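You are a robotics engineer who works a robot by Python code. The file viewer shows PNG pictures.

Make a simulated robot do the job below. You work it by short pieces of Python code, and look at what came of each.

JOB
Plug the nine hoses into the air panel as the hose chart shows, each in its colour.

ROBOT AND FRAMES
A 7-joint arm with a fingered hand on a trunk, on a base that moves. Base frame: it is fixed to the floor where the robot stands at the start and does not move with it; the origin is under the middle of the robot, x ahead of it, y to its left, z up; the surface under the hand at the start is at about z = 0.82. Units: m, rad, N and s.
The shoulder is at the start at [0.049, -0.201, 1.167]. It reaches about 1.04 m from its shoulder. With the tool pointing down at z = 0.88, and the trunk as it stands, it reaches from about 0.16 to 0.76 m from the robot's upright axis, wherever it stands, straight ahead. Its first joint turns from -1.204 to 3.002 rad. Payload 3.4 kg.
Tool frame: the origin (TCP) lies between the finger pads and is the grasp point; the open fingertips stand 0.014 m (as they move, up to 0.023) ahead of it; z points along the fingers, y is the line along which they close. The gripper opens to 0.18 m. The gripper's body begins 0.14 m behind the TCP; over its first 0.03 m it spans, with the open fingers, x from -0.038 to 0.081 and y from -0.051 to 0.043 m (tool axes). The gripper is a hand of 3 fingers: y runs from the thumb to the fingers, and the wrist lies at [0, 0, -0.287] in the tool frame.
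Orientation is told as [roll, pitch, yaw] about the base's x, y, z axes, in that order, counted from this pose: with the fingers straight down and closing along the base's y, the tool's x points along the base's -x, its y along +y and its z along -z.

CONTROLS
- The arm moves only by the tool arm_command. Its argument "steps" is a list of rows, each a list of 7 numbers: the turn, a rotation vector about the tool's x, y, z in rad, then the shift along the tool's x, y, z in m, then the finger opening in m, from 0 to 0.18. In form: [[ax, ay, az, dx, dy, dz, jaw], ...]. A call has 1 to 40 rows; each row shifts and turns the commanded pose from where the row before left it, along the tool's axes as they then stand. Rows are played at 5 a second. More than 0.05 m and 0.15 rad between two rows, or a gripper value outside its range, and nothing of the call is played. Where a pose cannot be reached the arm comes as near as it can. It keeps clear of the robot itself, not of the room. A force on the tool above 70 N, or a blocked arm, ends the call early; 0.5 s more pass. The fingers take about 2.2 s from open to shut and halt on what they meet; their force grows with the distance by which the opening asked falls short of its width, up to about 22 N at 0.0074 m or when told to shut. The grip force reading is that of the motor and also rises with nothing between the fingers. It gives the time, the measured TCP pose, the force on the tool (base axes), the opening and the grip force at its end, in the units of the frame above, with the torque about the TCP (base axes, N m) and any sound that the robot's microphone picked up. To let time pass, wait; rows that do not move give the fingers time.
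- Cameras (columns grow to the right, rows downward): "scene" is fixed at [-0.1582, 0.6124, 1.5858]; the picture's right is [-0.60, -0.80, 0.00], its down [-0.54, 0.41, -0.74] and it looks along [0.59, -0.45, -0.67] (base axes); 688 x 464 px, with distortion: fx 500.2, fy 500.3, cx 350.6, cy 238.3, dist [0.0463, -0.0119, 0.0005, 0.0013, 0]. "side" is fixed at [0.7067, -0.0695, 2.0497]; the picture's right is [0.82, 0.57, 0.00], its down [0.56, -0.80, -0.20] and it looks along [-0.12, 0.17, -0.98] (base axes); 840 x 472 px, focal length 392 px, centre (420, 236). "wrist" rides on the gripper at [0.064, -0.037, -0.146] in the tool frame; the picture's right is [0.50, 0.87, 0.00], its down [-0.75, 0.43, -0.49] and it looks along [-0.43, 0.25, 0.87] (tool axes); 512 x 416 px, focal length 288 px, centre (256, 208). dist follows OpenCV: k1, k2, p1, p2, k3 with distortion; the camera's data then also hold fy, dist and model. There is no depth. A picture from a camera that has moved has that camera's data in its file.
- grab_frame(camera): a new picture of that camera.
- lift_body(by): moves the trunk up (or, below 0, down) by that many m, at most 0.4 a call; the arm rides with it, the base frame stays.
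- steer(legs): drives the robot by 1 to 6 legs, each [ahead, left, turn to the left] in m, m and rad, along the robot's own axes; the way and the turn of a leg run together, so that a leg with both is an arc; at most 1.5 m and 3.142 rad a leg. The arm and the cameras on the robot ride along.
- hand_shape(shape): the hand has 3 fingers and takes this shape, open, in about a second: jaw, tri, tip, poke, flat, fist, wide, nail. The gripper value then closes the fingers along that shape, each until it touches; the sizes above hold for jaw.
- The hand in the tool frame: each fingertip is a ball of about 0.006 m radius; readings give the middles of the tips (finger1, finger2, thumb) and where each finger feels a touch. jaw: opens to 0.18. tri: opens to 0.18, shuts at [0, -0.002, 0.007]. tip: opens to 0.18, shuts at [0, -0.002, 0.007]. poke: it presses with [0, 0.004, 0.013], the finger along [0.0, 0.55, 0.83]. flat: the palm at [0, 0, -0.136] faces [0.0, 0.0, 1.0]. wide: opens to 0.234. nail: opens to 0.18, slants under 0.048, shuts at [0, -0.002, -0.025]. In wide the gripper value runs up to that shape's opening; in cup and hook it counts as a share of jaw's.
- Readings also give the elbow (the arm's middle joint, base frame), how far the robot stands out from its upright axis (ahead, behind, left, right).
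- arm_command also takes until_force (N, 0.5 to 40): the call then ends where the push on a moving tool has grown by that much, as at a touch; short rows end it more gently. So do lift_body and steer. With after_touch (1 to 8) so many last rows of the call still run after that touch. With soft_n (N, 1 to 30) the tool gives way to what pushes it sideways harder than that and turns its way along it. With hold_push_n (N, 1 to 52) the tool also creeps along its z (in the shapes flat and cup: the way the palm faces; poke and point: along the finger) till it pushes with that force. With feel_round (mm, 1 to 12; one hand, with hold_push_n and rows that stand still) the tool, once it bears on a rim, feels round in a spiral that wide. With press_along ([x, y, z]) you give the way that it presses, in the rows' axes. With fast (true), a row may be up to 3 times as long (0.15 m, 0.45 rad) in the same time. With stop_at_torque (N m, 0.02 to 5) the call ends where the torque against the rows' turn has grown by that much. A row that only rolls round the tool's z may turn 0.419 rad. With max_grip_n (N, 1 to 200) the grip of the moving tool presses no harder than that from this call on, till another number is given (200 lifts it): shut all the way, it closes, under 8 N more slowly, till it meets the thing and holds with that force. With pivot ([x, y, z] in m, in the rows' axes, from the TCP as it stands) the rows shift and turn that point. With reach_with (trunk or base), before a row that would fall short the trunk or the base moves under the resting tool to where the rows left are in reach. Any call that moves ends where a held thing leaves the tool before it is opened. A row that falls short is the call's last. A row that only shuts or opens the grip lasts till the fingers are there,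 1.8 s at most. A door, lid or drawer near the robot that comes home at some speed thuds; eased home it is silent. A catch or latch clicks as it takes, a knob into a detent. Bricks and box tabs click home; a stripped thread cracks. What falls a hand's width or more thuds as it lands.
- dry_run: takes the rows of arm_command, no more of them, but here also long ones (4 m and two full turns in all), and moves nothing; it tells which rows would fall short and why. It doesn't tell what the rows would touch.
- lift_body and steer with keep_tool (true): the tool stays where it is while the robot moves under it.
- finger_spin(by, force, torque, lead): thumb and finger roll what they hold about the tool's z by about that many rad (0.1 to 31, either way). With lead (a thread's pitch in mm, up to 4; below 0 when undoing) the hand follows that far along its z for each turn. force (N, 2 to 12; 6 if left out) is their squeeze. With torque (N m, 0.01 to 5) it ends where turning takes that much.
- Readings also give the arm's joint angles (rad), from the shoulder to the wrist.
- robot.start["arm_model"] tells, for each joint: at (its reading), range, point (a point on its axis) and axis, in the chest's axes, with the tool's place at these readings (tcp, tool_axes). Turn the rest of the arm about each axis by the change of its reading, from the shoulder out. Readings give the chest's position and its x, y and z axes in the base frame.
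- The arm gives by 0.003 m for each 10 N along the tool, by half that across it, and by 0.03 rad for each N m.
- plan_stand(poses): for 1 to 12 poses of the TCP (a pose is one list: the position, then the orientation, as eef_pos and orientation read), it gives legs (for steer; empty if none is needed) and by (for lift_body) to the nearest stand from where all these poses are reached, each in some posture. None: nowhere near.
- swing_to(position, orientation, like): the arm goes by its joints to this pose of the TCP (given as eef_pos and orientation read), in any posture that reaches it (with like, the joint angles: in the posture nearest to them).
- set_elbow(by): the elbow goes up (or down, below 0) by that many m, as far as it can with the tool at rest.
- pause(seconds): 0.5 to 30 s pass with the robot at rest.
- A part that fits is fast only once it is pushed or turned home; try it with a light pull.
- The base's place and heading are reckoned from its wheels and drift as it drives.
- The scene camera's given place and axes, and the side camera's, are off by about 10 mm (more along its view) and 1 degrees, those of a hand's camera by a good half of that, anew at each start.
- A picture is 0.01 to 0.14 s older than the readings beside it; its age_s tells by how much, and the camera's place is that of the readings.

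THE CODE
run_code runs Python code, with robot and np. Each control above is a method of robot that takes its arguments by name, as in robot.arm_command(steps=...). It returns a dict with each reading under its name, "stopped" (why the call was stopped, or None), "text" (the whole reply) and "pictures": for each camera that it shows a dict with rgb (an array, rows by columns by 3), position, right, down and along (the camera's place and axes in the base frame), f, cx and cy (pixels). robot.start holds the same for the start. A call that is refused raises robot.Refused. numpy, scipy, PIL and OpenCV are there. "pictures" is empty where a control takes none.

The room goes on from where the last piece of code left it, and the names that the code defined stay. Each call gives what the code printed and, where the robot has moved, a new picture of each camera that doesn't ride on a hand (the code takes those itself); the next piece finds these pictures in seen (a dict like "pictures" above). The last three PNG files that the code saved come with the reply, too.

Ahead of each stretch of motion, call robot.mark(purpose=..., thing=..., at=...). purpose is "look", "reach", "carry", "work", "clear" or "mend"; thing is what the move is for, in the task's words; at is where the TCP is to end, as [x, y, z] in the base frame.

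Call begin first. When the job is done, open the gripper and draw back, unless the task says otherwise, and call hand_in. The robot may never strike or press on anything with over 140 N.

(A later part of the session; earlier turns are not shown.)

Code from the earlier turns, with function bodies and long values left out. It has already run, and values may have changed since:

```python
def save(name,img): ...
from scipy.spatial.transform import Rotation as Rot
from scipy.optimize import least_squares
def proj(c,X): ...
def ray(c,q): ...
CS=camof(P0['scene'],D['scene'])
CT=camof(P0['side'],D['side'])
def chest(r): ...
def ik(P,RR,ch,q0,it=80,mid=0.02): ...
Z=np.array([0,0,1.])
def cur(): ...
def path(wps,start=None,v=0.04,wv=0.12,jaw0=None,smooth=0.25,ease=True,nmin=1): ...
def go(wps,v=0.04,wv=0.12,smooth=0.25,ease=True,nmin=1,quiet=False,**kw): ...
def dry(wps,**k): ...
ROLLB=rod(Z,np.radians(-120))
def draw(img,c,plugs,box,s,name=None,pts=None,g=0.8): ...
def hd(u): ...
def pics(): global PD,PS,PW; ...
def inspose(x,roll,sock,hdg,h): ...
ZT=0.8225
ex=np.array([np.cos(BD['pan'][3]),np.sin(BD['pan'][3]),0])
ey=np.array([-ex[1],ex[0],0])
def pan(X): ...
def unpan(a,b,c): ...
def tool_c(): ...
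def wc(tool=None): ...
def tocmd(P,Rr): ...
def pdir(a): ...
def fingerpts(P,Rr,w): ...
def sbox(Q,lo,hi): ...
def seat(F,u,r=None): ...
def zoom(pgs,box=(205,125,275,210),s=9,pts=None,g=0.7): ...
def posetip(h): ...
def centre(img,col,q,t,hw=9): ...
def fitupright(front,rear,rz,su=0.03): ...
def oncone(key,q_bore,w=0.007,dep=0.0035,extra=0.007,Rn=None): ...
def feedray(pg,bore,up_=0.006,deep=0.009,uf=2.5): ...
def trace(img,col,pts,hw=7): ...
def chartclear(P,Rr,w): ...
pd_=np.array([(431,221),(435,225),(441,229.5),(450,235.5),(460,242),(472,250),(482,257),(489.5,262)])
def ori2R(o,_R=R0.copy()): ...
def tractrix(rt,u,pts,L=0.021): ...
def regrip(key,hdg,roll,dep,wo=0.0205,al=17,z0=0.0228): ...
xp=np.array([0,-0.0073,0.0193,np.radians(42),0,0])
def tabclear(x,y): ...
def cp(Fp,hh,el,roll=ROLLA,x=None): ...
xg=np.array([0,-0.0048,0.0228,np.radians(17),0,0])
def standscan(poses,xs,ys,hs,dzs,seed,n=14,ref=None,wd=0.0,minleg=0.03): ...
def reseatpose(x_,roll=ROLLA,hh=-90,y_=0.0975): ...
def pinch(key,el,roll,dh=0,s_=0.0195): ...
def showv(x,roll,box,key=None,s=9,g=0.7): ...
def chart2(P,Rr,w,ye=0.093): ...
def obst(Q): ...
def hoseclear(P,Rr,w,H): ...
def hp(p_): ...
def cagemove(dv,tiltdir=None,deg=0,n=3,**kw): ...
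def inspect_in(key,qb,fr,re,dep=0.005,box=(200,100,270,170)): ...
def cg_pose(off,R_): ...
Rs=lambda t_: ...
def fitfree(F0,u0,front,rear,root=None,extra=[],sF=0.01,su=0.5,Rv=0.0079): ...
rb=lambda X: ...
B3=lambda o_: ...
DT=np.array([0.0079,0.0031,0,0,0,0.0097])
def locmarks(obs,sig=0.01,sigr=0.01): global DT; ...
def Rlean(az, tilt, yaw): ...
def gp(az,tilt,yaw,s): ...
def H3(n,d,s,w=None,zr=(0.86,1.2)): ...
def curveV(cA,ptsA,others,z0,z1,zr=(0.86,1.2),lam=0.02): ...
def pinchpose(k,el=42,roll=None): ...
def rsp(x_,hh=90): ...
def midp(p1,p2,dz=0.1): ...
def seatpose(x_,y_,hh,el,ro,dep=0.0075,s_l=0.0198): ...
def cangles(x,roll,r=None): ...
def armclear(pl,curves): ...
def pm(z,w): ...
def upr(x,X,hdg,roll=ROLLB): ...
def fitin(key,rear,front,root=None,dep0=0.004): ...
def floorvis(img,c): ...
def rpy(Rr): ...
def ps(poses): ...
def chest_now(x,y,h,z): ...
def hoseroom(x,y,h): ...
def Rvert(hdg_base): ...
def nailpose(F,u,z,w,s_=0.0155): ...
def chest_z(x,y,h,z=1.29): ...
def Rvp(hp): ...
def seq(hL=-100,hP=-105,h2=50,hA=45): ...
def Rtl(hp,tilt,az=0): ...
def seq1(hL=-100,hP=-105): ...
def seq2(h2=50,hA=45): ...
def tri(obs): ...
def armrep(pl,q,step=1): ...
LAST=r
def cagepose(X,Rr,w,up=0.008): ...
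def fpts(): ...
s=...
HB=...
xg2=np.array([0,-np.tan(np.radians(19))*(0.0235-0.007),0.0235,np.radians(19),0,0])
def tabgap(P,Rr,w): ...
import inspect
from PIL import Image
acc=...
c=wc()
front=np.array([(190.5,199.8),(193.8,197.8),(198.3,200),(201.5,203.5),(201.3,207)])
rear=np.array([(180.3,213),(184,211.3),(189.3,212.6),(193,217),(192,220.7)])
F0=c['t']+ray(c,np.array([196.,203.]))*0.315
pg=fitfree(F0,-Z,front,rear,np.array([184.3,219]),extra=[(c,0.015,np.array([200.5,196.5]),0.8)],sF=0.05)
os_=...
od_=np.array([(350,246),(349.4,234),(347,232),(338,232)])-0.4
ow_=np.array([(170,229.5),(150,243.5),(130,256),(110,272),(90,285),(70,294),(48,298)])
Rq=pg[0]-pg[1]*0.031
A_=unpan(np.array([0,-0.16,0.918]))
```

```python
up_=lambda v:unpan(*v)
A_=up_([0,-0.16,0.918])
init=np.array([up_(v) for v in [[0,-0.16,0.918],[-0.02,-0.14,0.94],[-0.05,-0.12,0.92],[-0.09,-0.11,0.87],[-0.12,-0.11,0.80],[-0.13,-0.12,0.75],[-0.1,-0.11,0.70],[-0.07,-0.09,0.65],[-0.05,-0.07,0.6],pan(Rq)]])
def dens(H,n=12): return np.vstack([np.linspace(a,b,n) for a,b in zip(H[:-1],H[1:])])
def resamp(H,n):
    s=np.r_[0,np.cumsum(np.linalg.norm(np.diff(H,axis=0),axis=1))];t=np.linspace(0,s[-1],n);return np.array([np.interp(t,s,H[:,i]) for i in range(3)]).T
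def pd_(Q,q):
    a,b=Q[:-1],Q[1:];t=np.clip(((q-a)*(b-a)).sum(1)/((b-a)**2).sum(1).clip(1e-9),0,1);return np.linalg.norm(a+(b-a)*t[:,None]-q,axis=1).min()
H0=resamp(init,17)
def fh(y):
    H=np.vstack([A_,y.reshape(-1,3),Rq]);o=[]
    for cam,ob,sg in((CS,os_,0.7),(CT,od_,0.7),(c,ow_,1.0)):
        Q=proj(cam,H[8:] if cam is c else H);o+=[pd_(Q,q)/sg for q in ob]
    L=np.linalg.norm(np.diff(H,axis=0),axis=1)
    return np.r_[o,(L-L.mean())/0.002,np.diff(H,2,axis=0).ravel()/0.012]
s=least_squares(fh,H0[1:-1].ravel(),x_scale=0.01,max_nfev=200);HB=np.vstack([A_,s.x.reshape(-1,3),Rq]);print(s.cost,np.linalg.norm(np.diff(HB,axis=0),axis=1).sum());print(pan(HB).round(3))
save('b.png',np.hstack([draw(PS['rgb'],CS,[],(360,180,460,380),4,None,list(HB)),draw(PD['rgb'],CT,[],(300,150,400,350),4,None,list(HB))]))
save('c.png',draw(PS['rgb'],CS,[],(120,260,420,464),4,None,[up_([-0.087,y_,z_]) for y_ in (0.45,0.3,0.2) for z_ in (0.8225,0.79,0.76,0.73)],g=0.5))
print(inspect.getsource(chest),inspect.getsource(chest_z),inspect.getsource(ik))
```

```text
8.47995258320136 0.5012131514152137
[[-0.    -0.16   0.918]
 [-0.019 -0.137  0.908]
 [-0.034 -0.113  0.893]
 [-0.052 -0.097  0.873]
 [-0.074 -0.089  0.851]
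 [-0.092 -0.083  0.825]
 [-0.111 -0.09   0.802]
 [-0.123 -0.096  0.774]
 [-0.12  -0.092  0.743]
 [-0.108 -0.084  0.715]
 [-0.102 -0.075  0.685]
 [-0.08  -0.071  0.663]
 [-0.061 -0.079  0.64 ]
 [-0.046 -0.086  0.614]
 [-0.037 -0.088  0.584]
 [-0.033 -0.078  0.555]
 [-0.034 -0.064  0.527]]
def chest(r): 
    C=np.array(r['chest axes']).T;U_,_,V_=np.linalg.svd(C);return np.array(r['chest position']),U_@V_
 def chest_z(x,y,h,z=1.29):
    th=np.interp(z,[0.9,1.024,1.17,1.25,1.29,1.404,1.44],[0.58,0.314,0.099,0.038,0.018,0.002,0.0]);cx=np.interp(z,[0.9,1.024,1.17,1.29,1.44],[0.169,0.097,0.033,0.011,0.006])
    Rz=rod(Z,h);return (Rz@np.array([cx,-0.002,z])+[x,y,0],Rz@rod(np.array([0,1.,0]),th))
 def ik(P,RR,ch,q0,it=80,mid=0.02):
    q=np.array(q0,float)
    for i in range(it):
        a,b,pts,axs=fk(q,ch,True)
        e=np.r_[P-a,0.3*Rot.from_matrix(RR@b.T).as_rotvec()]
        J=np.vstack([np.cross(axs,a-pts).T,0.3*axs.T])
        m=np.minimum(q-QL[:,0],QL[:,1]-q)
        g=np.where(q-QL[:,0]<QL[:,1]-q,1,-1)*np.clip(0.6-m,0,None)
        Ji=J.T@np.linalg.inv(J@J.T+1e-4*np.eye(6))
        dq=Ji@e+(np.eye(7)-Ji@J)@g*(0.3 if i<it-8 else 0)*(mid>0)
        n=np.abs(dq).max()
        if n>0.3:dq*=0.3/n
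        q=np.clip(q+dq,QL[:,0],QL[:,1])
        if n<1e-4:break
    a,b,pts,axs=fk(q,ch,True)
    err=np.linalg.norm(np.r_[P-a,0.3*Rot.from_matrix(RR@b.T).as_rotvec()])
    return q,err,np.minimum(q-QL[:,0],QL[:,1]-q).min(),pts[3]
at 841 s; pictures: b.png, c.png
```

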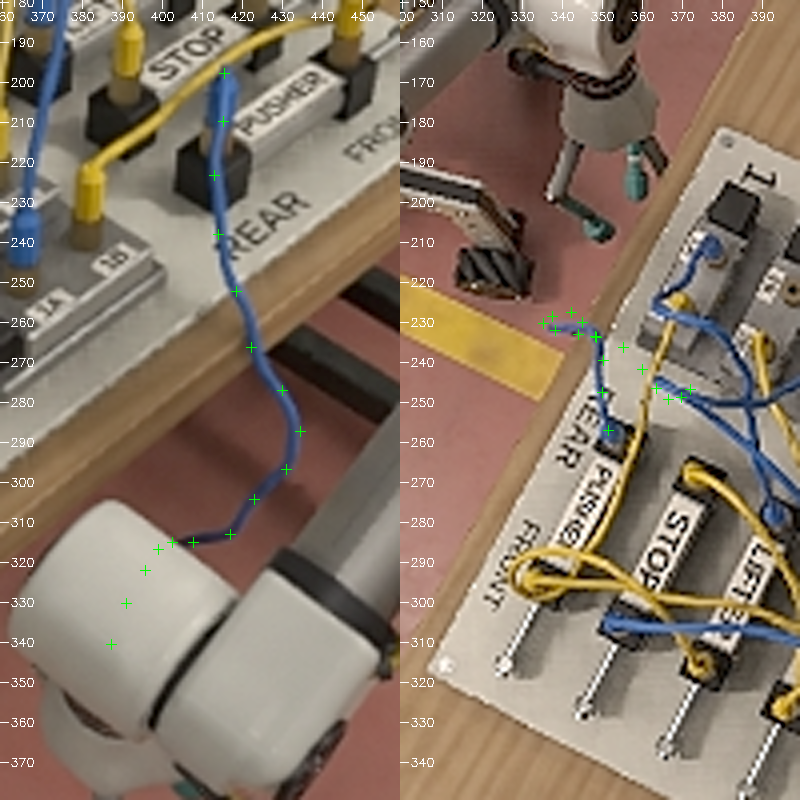

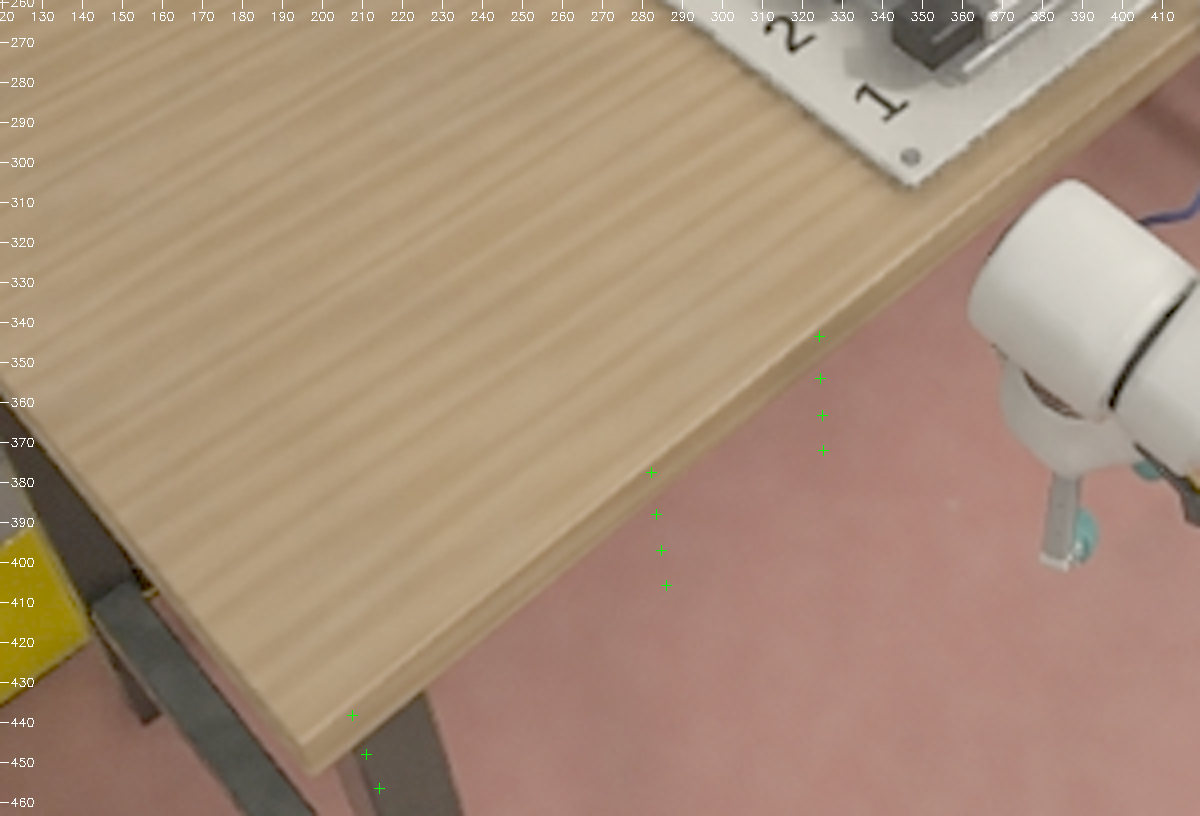

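```python
print('xg',xg,np.degrees(xg[3]),'xp',xp)
save('c.png',np.hstack([draw(PS['rgb'],CS,[],(340,210,480,330),5,None,[up_([-0.087,y_,z_]) for y_ in (0.1,0.0,-0.1,-0.2,-0.3) for z_ in (0.8225,0.795)],g=0.6),draw(PD['rgb'],CT,[],(300,170,400,290),5,None,[up_([-0.087,y_,0.8225]) for y_ in (0.15,0.1,0.05,0.0,-0.1,-0.2)],g=0.6)]))
ch=chest(LAST);q0=np.array(LAST['joint angles'])
def bodyclear(P,Rr,w_,H):
    fp=fingerpts(P,Rr,w_)[72:];Dd=dens(H);return (np.linalg.norm(fp[:,None,:3]-Dd[None],axis=2).min(1)-fp[:,3]-0.003)
for al in (22,26,30,34):
  for hg in (120,135,150,165,180):
    x_=xg2.copy();x_[3]=np.radians(al)
    # keep the point 19 mm behind the front face where it was
    m=xg2[:3]-np.array([0,-np.sin(xg2[3]),np.cos(xg2[3])])*0.0175;x_[:3]=m+np.array([0,-np.sin(x_[3]),np.cos(x_[3])])*0.0175
    P_,R_=inspose(x_,ROLLB,Rq-Z*0.046,hg+hd(ex),0)
    q,e,m_,el=ik(P_,R_,ch,q0)
    print(al,hg,'tab',tabgap(P_,R_,0.04),'hose',hoseclear(P_,R_,0.04,HB),(bodyclear(P_,R_,0.04,HB)*1000).round(),'ik',round(e,4),round(m_,2),'wr',pan(P_-R_[:,2]*0.287).round(3),'el',pan(el).round(2))
```

```text
xg [ 0.     -0.0048  0.0228  0.2967  0.      0.    ] 17.0 xp [ 0.     -0.0073  0.0193  0.733   0.      0.    ]
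22 120 tab -0.063 hose [24.5 18.   7.2] [15. 48. 53. 59.] ik 0.0 0.72 wr [-0.089  0.031  0.786] el [-0.3  -0.13  1.04]
22 135 tab -0.04 hose [24.5 18.  -1.9] [ 3. 33. 36. 47.] ik 0.0 0.65 wr [-0.112  0.014  0.786] el [-0.3  -0.16  1.05]
22 150 tab -0.023 hose [24.5 18.  -7.9] [-10.  15.  16.  40.] ik 0.0 0.6 wr [-0.129 -0.009  0.786] el [-0.3  -0.18  1.06]
22 165 tab -0.012 hose [24.5 18.   0.2] [-24.  -3.  -6.  41.] ik 0.0 0.6 wr [-0.14  -0.035  0.786] el [-0.31 -0.2   1.06]
22 180 tab -0.008 hose [24.5 18.   9.6] [-39. -22. -29.  51.] ik 0.0 0.6 wr [-0.144 -0.064  0.786] el [-0.32 -0.22  1.07]
26 120 tab -0.054 hose [25.2 17.6 15.6] [22. 56. 71. 70.] ik 0.0 0.7 wr [-0.098  0.048  0.778] el [-0.3  -0.12  1.04]
26 135 tab -0.027 hose [25.2 17.6  7.1] [10. 39. 52. 58.] ik 0.0 0.63 wr [-0.125  0.027  0.778] el [-0.3  -0.15  1.05]
26 150 tab -0.007 hose [25.2 17.6  0.1] [-3. 22. 30. 51.] ik 0.0 0.6 wr [-0.145  0.001  0.778] el [-0.31 -0.18  1.05]
26 165 tab 0.004 hose [25.2 17.6  2.7] [-18.   3.   6.  51.] ik 0.0 0.6 wr [-0.158 -0.031  0.778] el [-0.32 -0.21  1.06]
26 180 tab 0.007 hose [25.2 17.6 11. ] [-31. -15. -17.  58.] ik 0.0 0.6 wr [-0.163 -0.064  0.778] el [-0.32 -0.23  1.06]
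30 120 tab -0.045 hose [25.8 17.1 17.1] [31. 64. 88. 81.] ik 0.0 0.67 wr [-0.107  0.063  0.768] el [-0.31 -0.1   1.03]
30 135 tab -0.014 hose [25.8 17.1 16.3] [19. 47. 68. 69.] ik 0.0 0.61 wr [-0.138  0.04   0.768] el [-0.31 -0.14  1.04]
30 150 tab 0.009 hose [25.8 17.1  9.7] [ 5. 30. 43. 61.] ik 0.0 0.6 wr [-0.161  0.01   0.768] el [-0.31 -0.18  1.04]
30 165 tab 0.019 hose [25.8 17.1  8.9] [-9. 12. 19. 61.] ik 0.0 0.6 wr [-0.176 -0.026  0.768] el [-0.32 -0.21  1.05]
30 180 tab 0.022 hose [25.8 17.1 15.6] [-20.  -3.  -2.  67.] ik 0.0 0.6 wr [-0.181 -0.064  0.768] el [-0.33 -0.23  1.06]
34 120 tab -0.036 hose [26.4 16.7 16.6] [ 40.  73. 100.  91.] ik 0.0 0.64 wr [-0.116  0.078  0.758] el [-0.31 -0.08  1.02]
34 135 tab -0.002 hose [26.4 16.7 16.4] [28. 56. 80. 80.] ik 0.0 0.6 wr [-0.15   0.052  0.758] el [-0.31 -0.13  1.03]
34 150 tab 0.023 hose [26.4 16.7 16.2] [15. 39. 57. 72.] ik 0.0 0.6 wr [-0.176  0.018  0.758] el [-0.32 -0.17  1.04]
34 165 tab 0.034 hose [26.4 16.7 16.2] [ 1. 23. 34. 71.] ik 0.0 0.6 wr [-0.193 -0.021  0.758] el [-0.33 -0.2   1.04]
34 180 tab 0.037 hose [26.4 16.7 16.3] [-9. 10. 14. 76.] ik 0.0 0.6 wr [-0.198 -0.064  0.758] el [-0.34 -0.23  1.05]
at 841 s; pictures: c.png
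```

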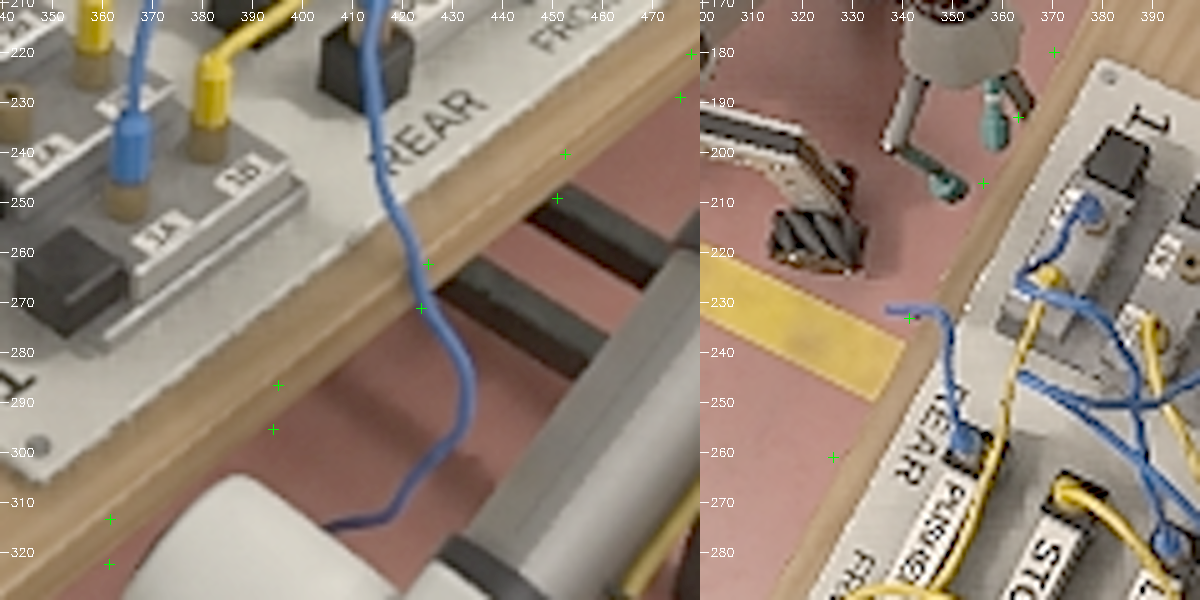

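```python
def tabgap(P,Rr,w):
    fp=fingerpts(P,Rr,w);Q=pan(fp[:,:3]);return round(float((sbox(Q,(-0.076,-0.8,0.73),(0.5,0.47,ZT))-fp[:,3]).min()),3)
def xal(al):
    x_=xg2.copy();x_[3]=np.radians(al);m=xg2[:3]-np.array([0,-np.sin(xg2[3]),np.cos(xg2[3])])*0.0175;x_[:3]=m+np.array([0,-np.sin(x_[3]),np.cos(x_[3])])*0.0175;return x_
HG=148;x29=xal(29)
Pg,Rg=inspose(x29,ROLLB,Rq-Z*0.046,HG+hd(ex),0)
Pm=Pg+pdir(HG)*0.05+Z*0.012
W=[((cur()[0]+Pm)/2+pdir(180)*0.012,Rot.from_rotvec(0.6*Rot.from_matrix(Rg@cur()[1].T).as_rotvec()).as_matrix()@cur()[1],0.05),(Pm,Rg,0.052)]
pl=path(W+[(Pg,Rg,0.04)],v=0.015,wv=0.12)
for p in pl: print(pan(p[0]).round(3),tabgap(*p),hoseclear(*p,HB),(bodyclear(*p,HB)*1000).round())
r=dry(W+[(Pg,Rg,0.04)],v=0.02)
Dd=dens(HB);q=q0
for p in pl[::3]:
    q,e,m_,el=ik(p[0],p[1],ch,q);wr=p[0]-p[1][:,2]*0.287;S_=np.linspace(el,wr,15);print(q.round(2),round(float(np.linalg.norm(S_[:,None]-Dd[None],axis=2).min()),3),pan(el).round(2))
```

```text
[-0.144  0.045  0.608] 0.025 [161.4 115.  111.3] [143. 165. 173. 201.]
[-0.14   0.037  0.601] 0.028 [157.6 111.8 102.5] [135. 159. 167. 191.]
[-0.135  0.027  0.592] 0.033 [153.9 108.7  92. ] [125. 152. 159. 179.]
[-0.13   0.018  0.583] 0.038 [145.9 106.2  81.9] [114. 144. 151. 167.]
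[-0.124  0.008  0.574] 0.043 [134.2  99.8  72.5] [103. 134. 142. 155.]
[-0.117 -0.     0.565] 0.046 [121.7  87.6  64.4] [ 92. 123. 132. 143.]
[-0.108 -0.009  0.558] 0.044 [109.   75.1  57.6] [ 81. 112. 121. 131.]
[-0.099 -0.017  0.55 ] 0.042 [96.6 62.9 51.5] [ 69. 101. 110. 119.]
[-0.09  -0.025  0.542] 0.041 [84.7 51.1 45.8] [ 57.  89. 100. 108.]
[-0.081 -0.033  0.535] 0.039 [73.3 39.8 39.4] [46. 77. 88. 98.]
[-0.071 -0.041  0.53 ] 0.035 [60.5 28.9 28.4] [35. 64. 77. 88.]
[-0.059 -0.048  0.526] 0.03 [47.1 19.7 19.3] [24. 52. 65. 77.]
[-0.047 -0.056  0.523] 0.022 [34.7 15.1 14.7] [14. 40. 53. 67.]
[-0.04  -0.06   0.521] 0.017 [28.3 15.9 10.8] [ 8. 33. 47. 62.]
[-0.037 -0.062  0.52 ] 0.014 [25.7 17.2  8. ] [ 5. 30. 43. 59.]
12 every row is in reach
fingertips at the last pose, as now bent (base frame): [[0.379, 0.067, 0.502], [0.42, 0.074, 0.521], [0.401, 0.032, 0.521]]
[ 0.93  0.6  -1.81  1.56  0.77 -1.33  0.62] 0.21 [-0.29 -0.16  1.07]
[ 0.91  0.62 -1.9   1.52  0.62 -1.23  0.5 ] 0.195 [-0.29 -0.17  1.07]
[ 0.88  0.63 -1.97  1.44  0.5  -1.12  0.4 ] 0.172 [-0.3  -0.18  1.06]
[ 0.84  0.63 -1.97  1.31  0.42 -1.    0.3 ] 0.144 [-0.31 -0.18  1.05]
[ 0.83  0.61 -1.97  1.17  0.44 -0.88  0.22] 0.11 [-0.31 -0.18  1.05]
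at 841 s; pictures: scene, side
```

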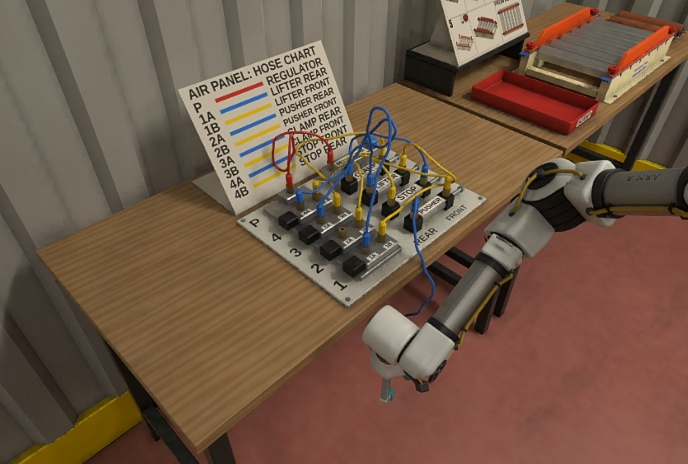

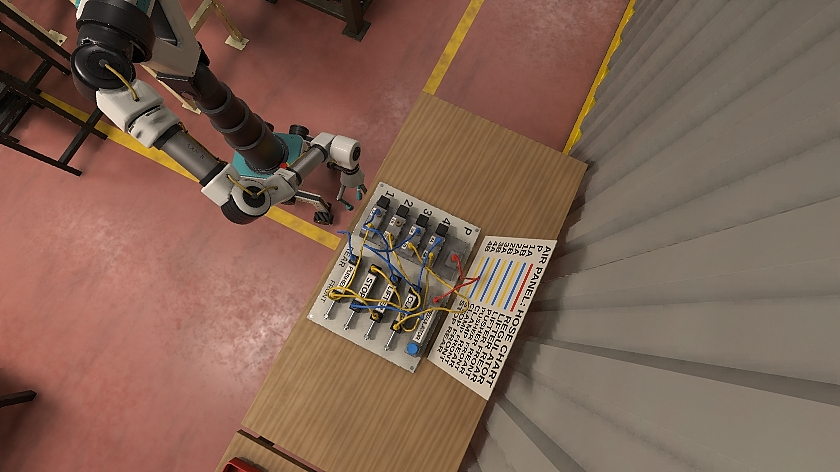

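```python
cW1=wc();pg1=pg
robot.mark(purpose='reach',thing='free plug of the last blue hose',at=[float(v_) for v_ in Pg])
r=go(W,v=0.016,wv=0.12,until_force=None) if False else go(W,v=0.016,wv=0.12)
pics();c=wc()
zoom([pg],box=(170,120,300,280),s=5)
Image.fromarray(PW['rgb']).resize((1024,832),Image.BICUBIC).save('w.png')
```

```text
t 844.0 p [0.3508, 0.079, 0.5318] o [-0.268, -0.431, 0.169] F [-0.3, -0.3, 0.0] T [0.0, 0.04, 0.0] w 0.0514 g 0.1 stop None
  q [0.859, 0.625, -2.019, 1.306, 0.412, -0.972, 0.316] tips [[0.0283, 0.0162, 0.0066], [-0.0276, 0.0158, 0.0067], [0.0, -0.0317, 0.0069]]
  > joints allow a turn about the tool's z of: [4.363, -3.665]
  rows 11 err mm [-0.2  0.4 -0.2] rot [ 0.002  0.003 -0.002]
at 844 s; pictures: scene, side, a.png, w.png
```

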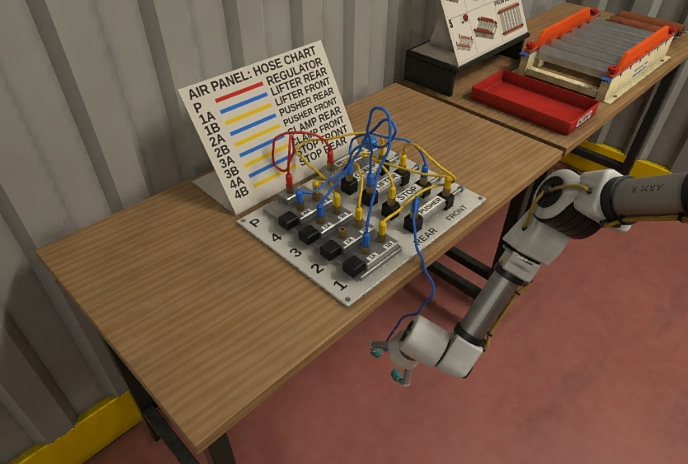

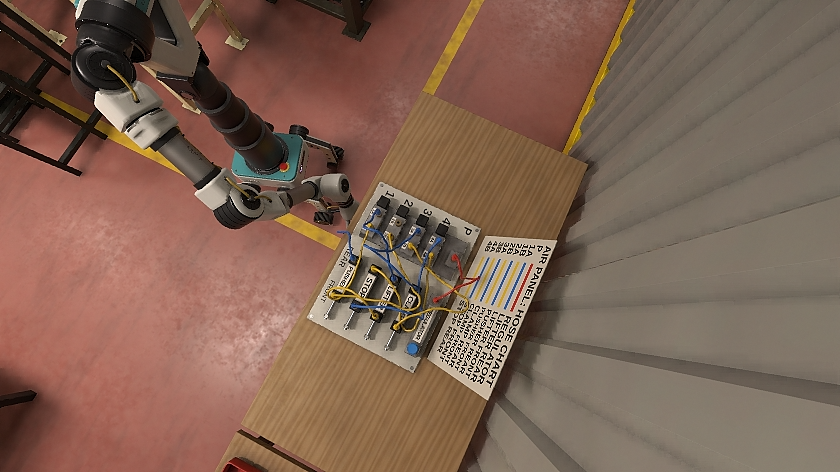

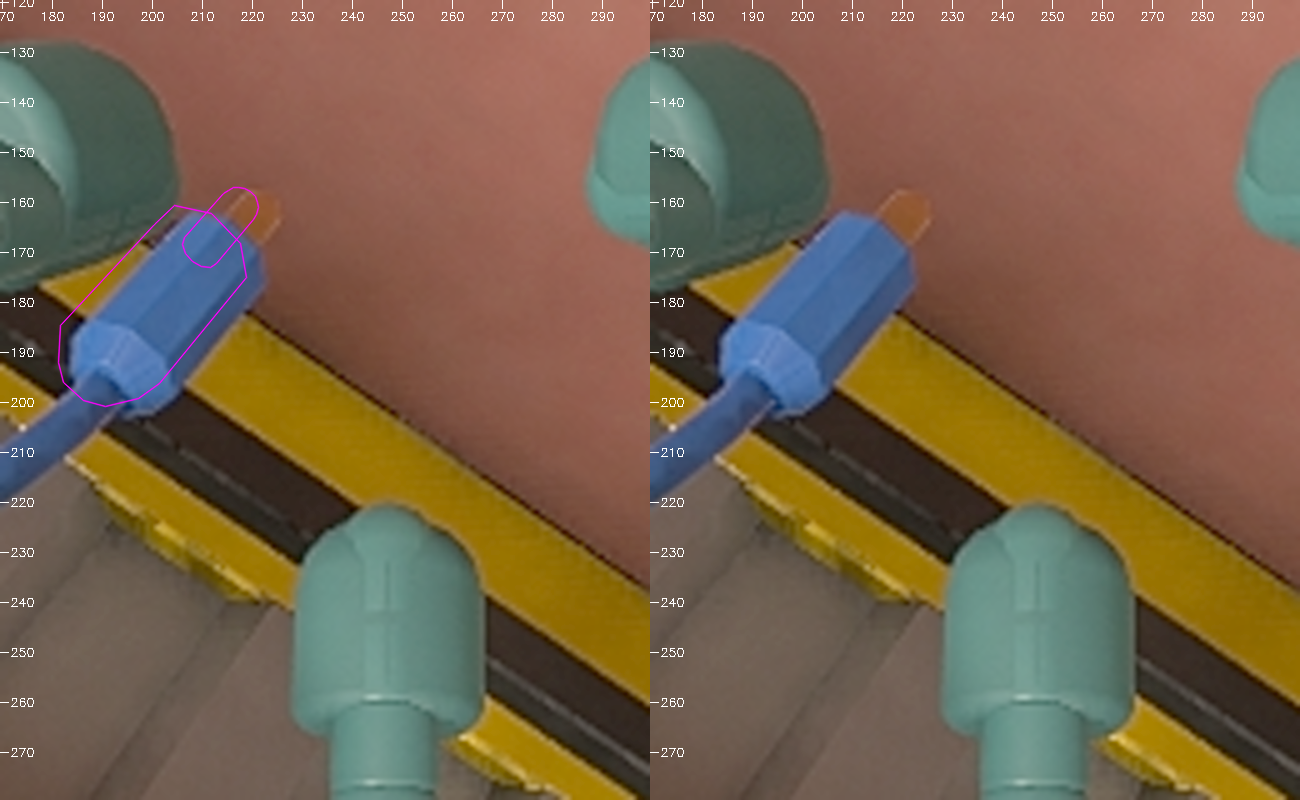

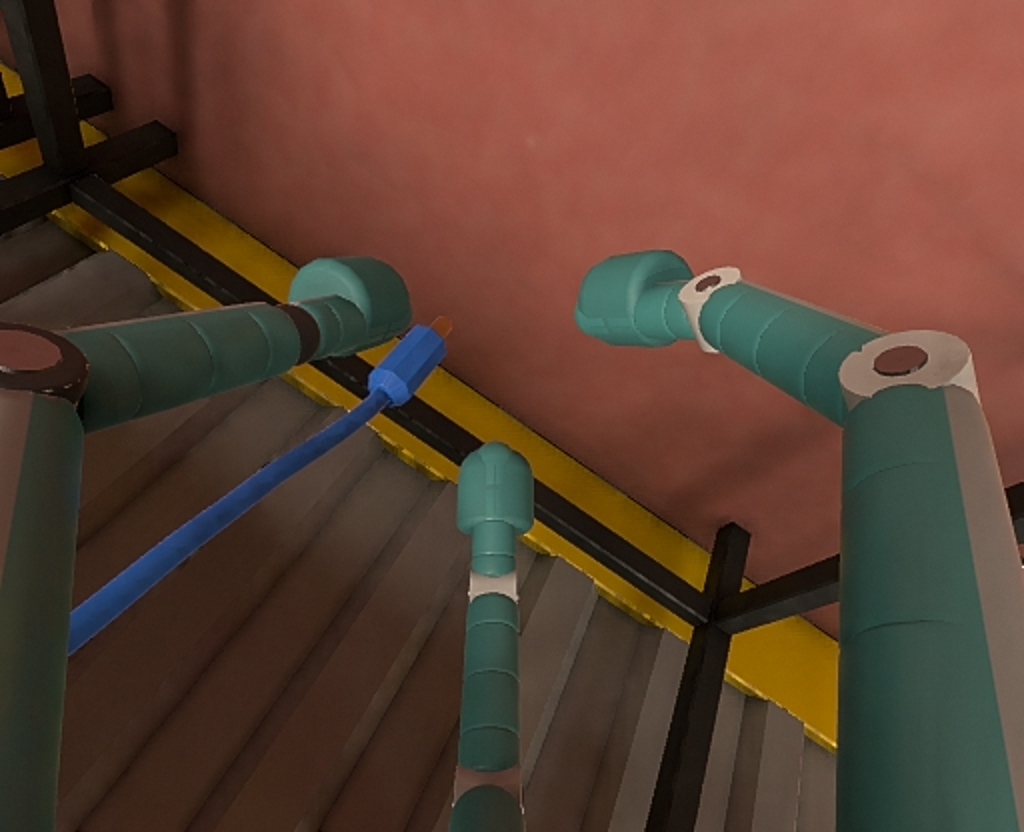

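```python
save('a.png',draw(PW['rgb'],wc(),[],(178,153,232,207),17,None,g=0.6))
save('b.png',draw(PS['rgb'],CS,[],(360,300,430,390),10,None,[Rq,pg[0]]+list(HB[-6:]),g=0.6))
```

```text
at 844 s; pictures: a.png, b.png
```

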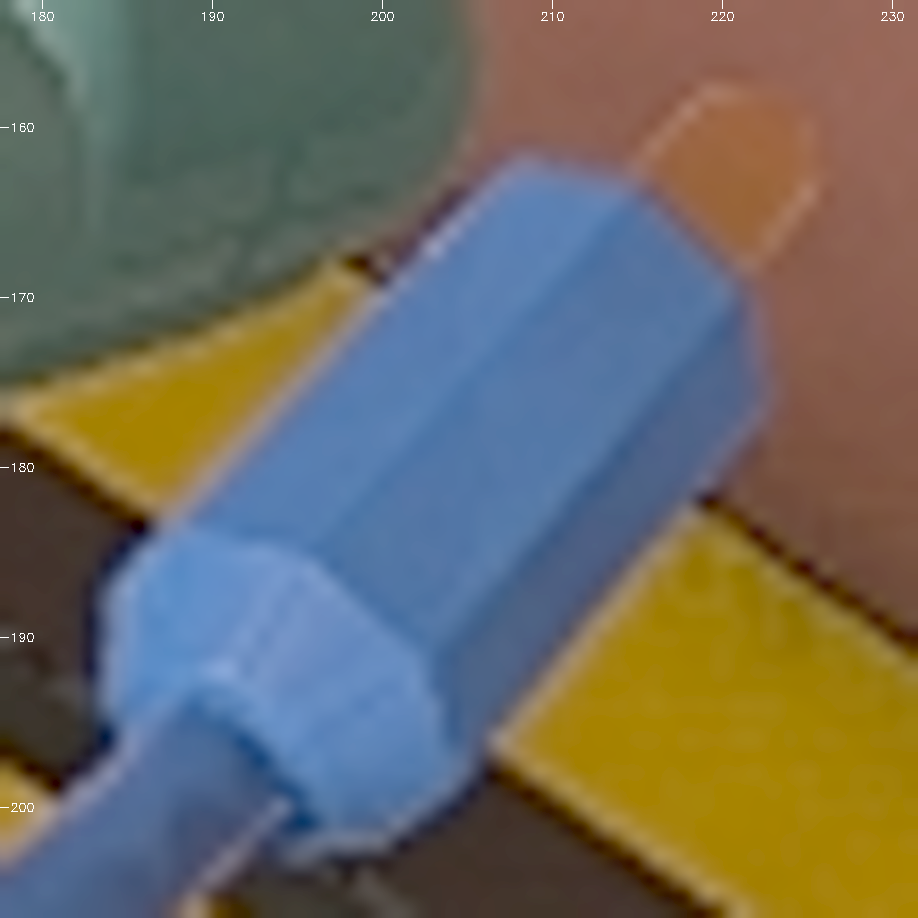

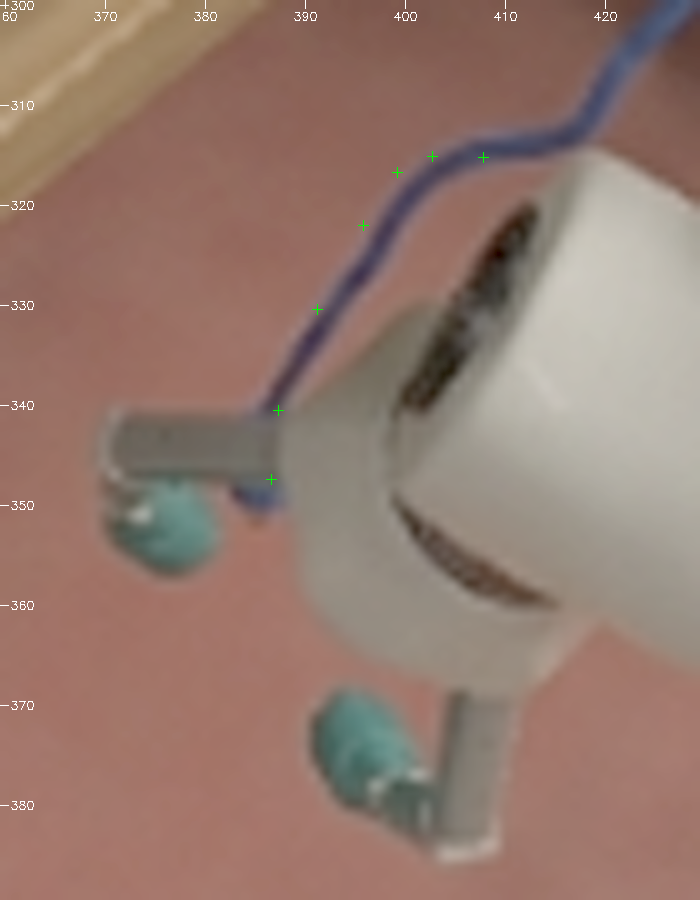

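```python
front=np.array([(208,161.8),(214.8,163.3),(221,169.3),(222.6,175.8)]);rear=np.array([(188,183.2),(195.5,185.2),(202.3,191.3),(204.3,198.3),(183.6,187.8),(199.5,202.6)])
pg=fitfree(pg1[0],-Z,front,rear,np.array([191.5,196.8]),extra=[(c,0.015,np.array([222.2,160.7]),0.8)],sF=0.02)
print(pan(pg[0]),pg[1]@np.array([ex,ey,Z]).T,'root',pan(pg[0]-pg[1]*0.031))
print('2view',pan(tri([(c,proj(c,pg[0])),(cW1,proj(cW1,pg1[0]))])[0]),'scene',proj(CS,pg[0]))
pg=fitfree(pg1[0],-Z,front,rear,np.array([191.5,196.8]),extra=[(c,0.015,np.array([222.2,160.7]),0.8),(cW1,0.0,proj(cW1,pg1[0]),0.7)],sF=0.02)
print(pan(pg[0]),pg[1]@np.array([ex,ey,Z]).T,'root',pan(pg[0]-pg[1]*0.031))
zoom([pg],box=(178,153,232,207),s=10)
Rq=pg[0]-pg[1]*0.031
os_=np.vstack([os_,[(402.5,317),(399,321),(395,327.5),(390.5,334),(386.5,340)]])
ow2=np.array([(185,203),(170,215),(150,227),(125,244),(100,264),(70,288),(38,315)])
def fh(y):
    H=np.vstack([A_,y.reshape(-1,3),Rq]);o=[]
    for cam,ob,sg in((CS,os_,0.7),(CT,od_,0.7),(cW1,ow_,1.5),(c,ow2,1.5)):
        Q=proj(cam,H[9:] if cam is c or cam is cW1 else H);o+=[pd_(Q,q)/sg for q in ob]
    L=np.linalg.norm(np.diff(H,axis=0),axis=1)
    return np.r_[o,(L-L.mean())/0.002,np.diff(H,2,axis=0).ravel()/0.012]
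s=least_squares(fh,HB[1:-1].ravel(),x_scale=0.01,max_nfev=200);HB=np.vstack([A_,s.x.reshape(-1,3),Rq]);print(s.cost);print(pan(HB).round(3)[6:])
for al in (24,26,28):
  for hg in (142,148,154):
    P_,R_=inspose(xal(al),ROLLB,Rq+pg[1]*0.046,hg+hd(ex),0)
    print(al,hg,'tab',tabgap(P_,R_,0.04),'hose',hoseclear(P_,R_,0.04,HB),hoseclear(P_,R_,0.014,HB),(bodyclear(P_,R_,0.04,HB)*1000).round())
```

```text
cost 8.28 [[-1.3, 0.3], [-0.1, 0.1], [0.2, 0.2], [-0.3, 1.0], [-0.7, 0.0], [-0.0, -0.4], [0.5, 0.2], [0.2, 0.3], [0.5, -1.5], [1.6, -1.5], [-3.0, 1.9], [0.7, -1.1]]
[-0.0388 -0.061   0.5006] [ 0.0129 -0.0161 -0.9998] root [-0.0392 -0.0605  0.5316]
2view [-0.0372 -0.0615  0.5001] scene [387.4471 348.6009]
cost 9.43 [[-1.4, 0.4], [-0.2, 0.2], [0.1, 0.3], [-0.4, 1.1], [-0.7, 0.0], [0.0, -0.4], [0.5, 0.2], [0.2, 0.2], [0.5, -1.5], [1.6, -1.5], [-3.0, 1.9], [0.6, -1.0], [0.4, -1.8]]
[-0.0386 -0.0611  0.5005] [ 0.0147 -0.0167 -0.9998] root [-0.039  -0.0605  0.5315]
19.634260599631073
[[-0.103 -0.088  0.806]
 [-0.118 -0.097  0.781]
 [-0.121 -0.093  0.751]
 [-0.112 -0.08   0.725]
 [-0.108 -0.072  0.696]
 [-0.09  -0.072  0.672]
 [-0.069 -0.072  0.65 ]
 [-0.06  -0.068  0.621]
 [-0.052 -0.068  0.591]
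 [-0.043 -0.064  0.562]
 [-0.039 -0.061  0.531]]
24 142 tab -0.008 hose [24.1 18.1  0.8] [12.7  7.7  1.5] [ 3. 25. 38. 51.]
24 148 tab -0.001 hose [24.2 18.  -2.9] [12.8  7.6 -2.3] [-3. 18. 31. 48.]
24 154 tab 0.004 hose [24.2 17.9 -4.6] [12.8  7.5 -4.5] [-9. 11. 23. 47.]
26 142 tab -0.001 hose [24.5 17.9  5.4] [13.   7.5  6.2] [ 7. 28. 47. 56.]
26 148 tab 0.006 hose [24.5 17.8  2.1] [13.   7.4  2.6] [ 1. 21. 39. 54.]
26 154 tab 0.011 hose [24.5 17.7 -0.3] [13.   7.3  0. ] [-5. 14. 30. 53.]
28 142 tab 0.006 hose [24.8 17.6  9.9] [13.3  7.3  7.7] [11. 32. 53. 62.]
28 148 tab 0.013 hose [24.8 17.5  6.9] [13.3  7.2  7.5] [ 5. 25. 45. 59.]
28 154 tab 0.018 hose [24.9 17.4  4.4] [13.3  7.1  4.8] [-1. 18. 36. 58.]
at 844 s; pictures: a.png
```

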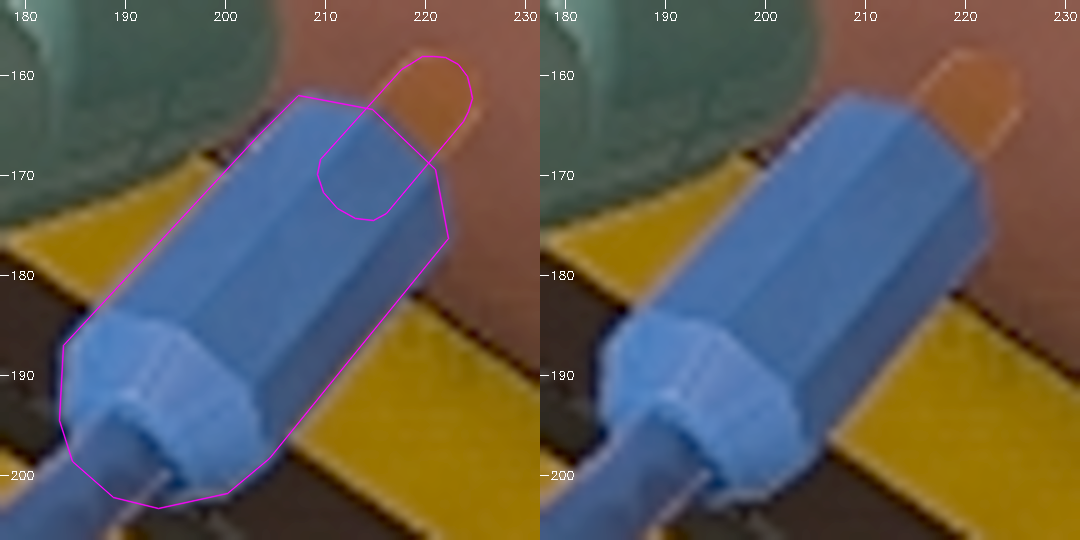

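```python
Fq=up_([-0.038,-0.0612,0.5003]);HG=146;x28=xal(28)
Pg,Rg=inspose(x28,ROLLB,Fq-Z*0.0155,HG+hd(ex),0);Pg,Rg=tocmd(Pg,Rg)
W=[(Pg+pdir(HG)*0.02+Z*0.002,Rg,0.046),(Pg,Rg,0.034)]
pl=path(W,v=0.01)
for p in pl: print(pan(p[0]).round(3),tabgap(*p),hoseclear(*p,np.vstack([HB,Fq])),(bodyclear(*p,HB)*1000).round())
r=dry(W,v=0.01);assert 'every row' in r['text']
r=go(W,v=0.01,until_force=6)
pics();c=wc()
zoom([(Fq,-Z,pg[2],pg[3])],box=(200,125,280,215),s=8)
Image.fromarray(PW['rgb']).resize((1024,832),Image.BICUBIC).save('w.png')
seat(Fq-DT[:3],-Z)
```

```text
[-0.076 -0.037  0.531] 0.038 [59.6 28.8 28.5] [36. 62. 83. 91.]
[-0.07  -0.041  0.529] 0.034 [51.9 23.6 24.2] [31. 55. 77. 85.]
[-0.062 -0.046  0.527] 0.029 [42.3 18.4 19.7] [25. 48. 69. 79.]
[-0.055 -0.051  0.525] 0.023 [32.1 14.9 16.3] [18. 40. 61. 72.]
[-0.047 -0.056  0.524] 0.016 [20.6 13.  13.8] [12. 33. 54. 66.]
[-0.043 -0.059  0.524] 0.012 [13.7 13.3  9.9] [ 8. 29. 49. 62.]
[-0.04  -0.06   0.523] 0.01 [10.2 13.7  7.9] [ 6. 27. 47. 60.]
7 every row is in reach
fingertips at the last pose, as now bent (base frame): [[0.37, 0.071, 0.503], [0.421, 0.078, 0.526], [0.396, 0.028, 0.526]]
t 846.4 p [0.3923, 0.0613, 0.5235] o [-0.257, -0.42, 0.128] F [-0.7, 0.2, -0.6] T [0.02, -0.01, 0.02] w 0.0349 g 0.1 stop None
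  q [0.86, 0.602, -1.995, 1.157, 0.504, -0.869, 0.23] tips [[0.0196, 0.0121, 0.007], [-0.0209, 0.0117, 0.0071], [0.0002, -0.0244, 0.0068]]
  > joints allow a turn about the tool's z of: [4.189, -3.491]
  rows 7 err mm [-0.6  1.4  0.1] rot [ 0.003 -0.001  0.004]
code88:8: RuntimeWarning: invalid value encountered in divide
  tp=tipsw(r);n=-Z-u*(-Z@u);n/=np.linalg.norm(n)
  s [ 6.2 22.7 22.8] d [nan nan nan] lat [nan nan nan]
at 846 s; pictures: scene, side, a.png, w.png
```

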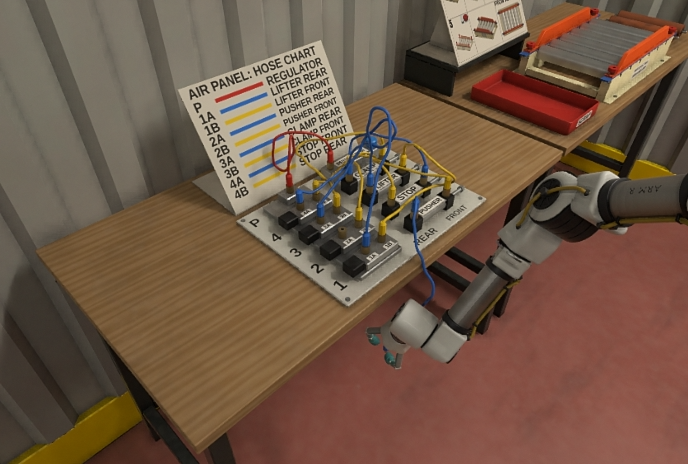

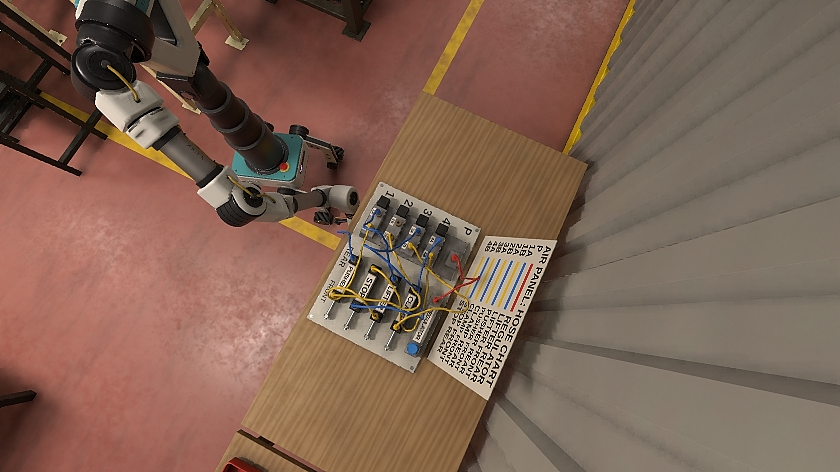

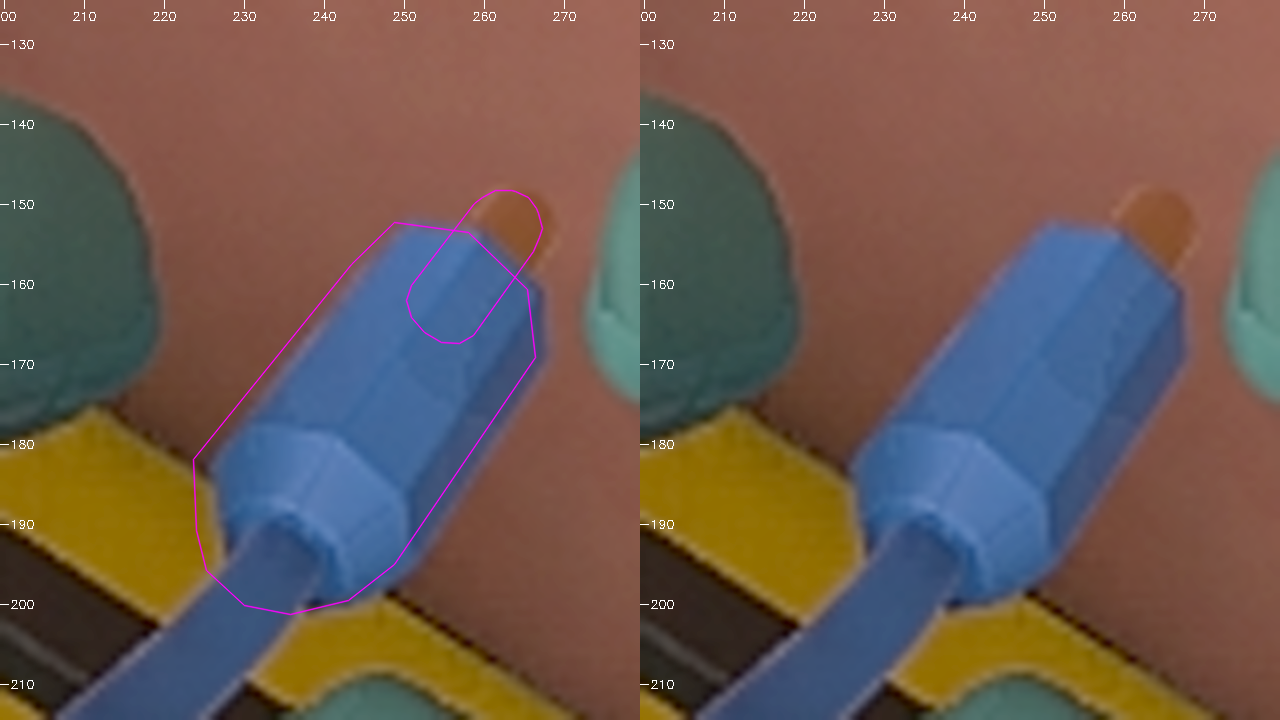

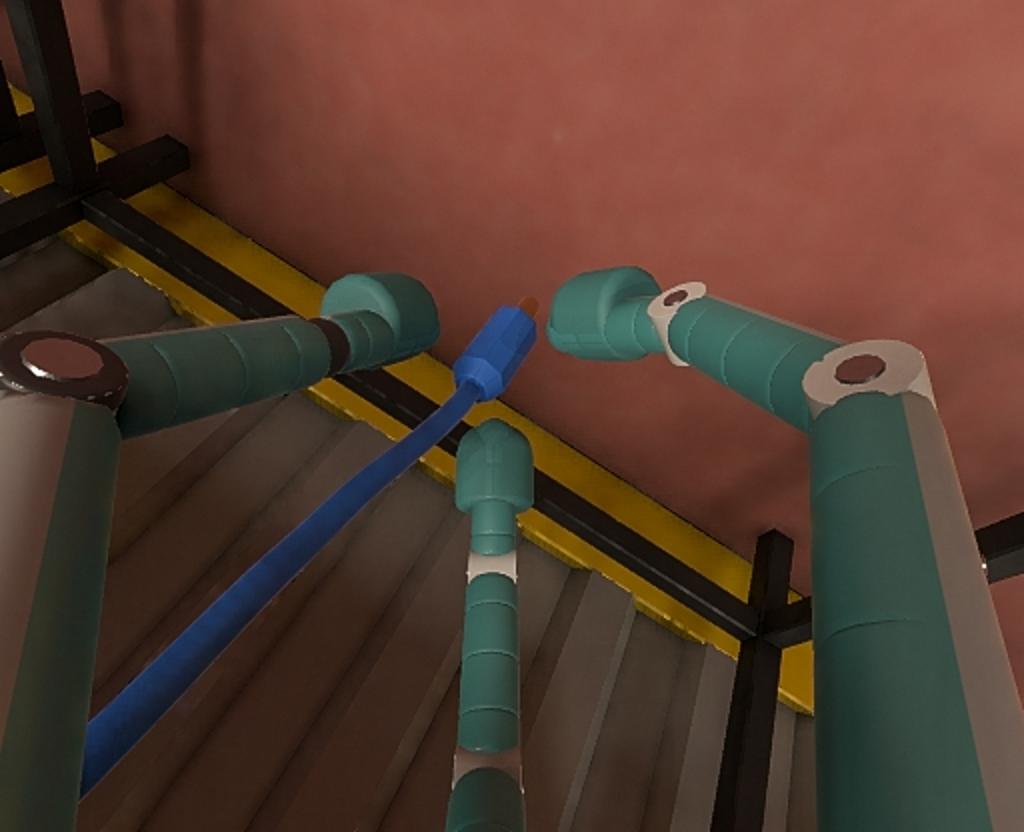

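```python
front=np.array([(250.7,152.2),(259.3,153.2),(267,160.8),(267.7,169)]);rear=np.array([(226,183),(231,177.5),(241,178.3),(249.6,186),(251,195.5),(246,199.8)])
pg=fitfree(Fq,-Z,front,rear,np.array([234.5,192.8]),extra=[(c,0.015,np.array([264.3,152.3]),0.8)],sF=0.004)
print(pan(pg[0]),pg[1]@np.array([ex,ey,Z]).T)
a,A=tool_c();tpc=np.array([[np.cos(t)*0.0125,np.sin(t)*0.0125,0.007] for t in np.radians([30,150,270])])@A.T+a
print('stations when shut',((pg[0]-tpc)@pg[1]*1000).round(1),'radial',(np.linalg.norm(np.cross(tpc-pg[0],pg[1]),axis=1)*1000).round(1))
zoom([pg],box=(215,140,280,210),s=8)
```

```text
cost 8.07 [[-1.5, 1.2], [-0.1, 0.9], [-0.3, -0.5], [0.7, 0.2], [-0.4, -0.7], [0.2, -0.5], [0.3, 0.5], [0.2, 0.1], [0.9, -1.3], [-0.6, -0.1], [-0.7, 3.3], [1.3, -1.6]]
[-0.0381 -0.0604  0.4999] [ 0.0167 -0.0127 -0.9998]
stations when shut [11.7 20.2 20.2] radial [11.4 12.4 11.7]
at 846 s; pictures: a.png
```

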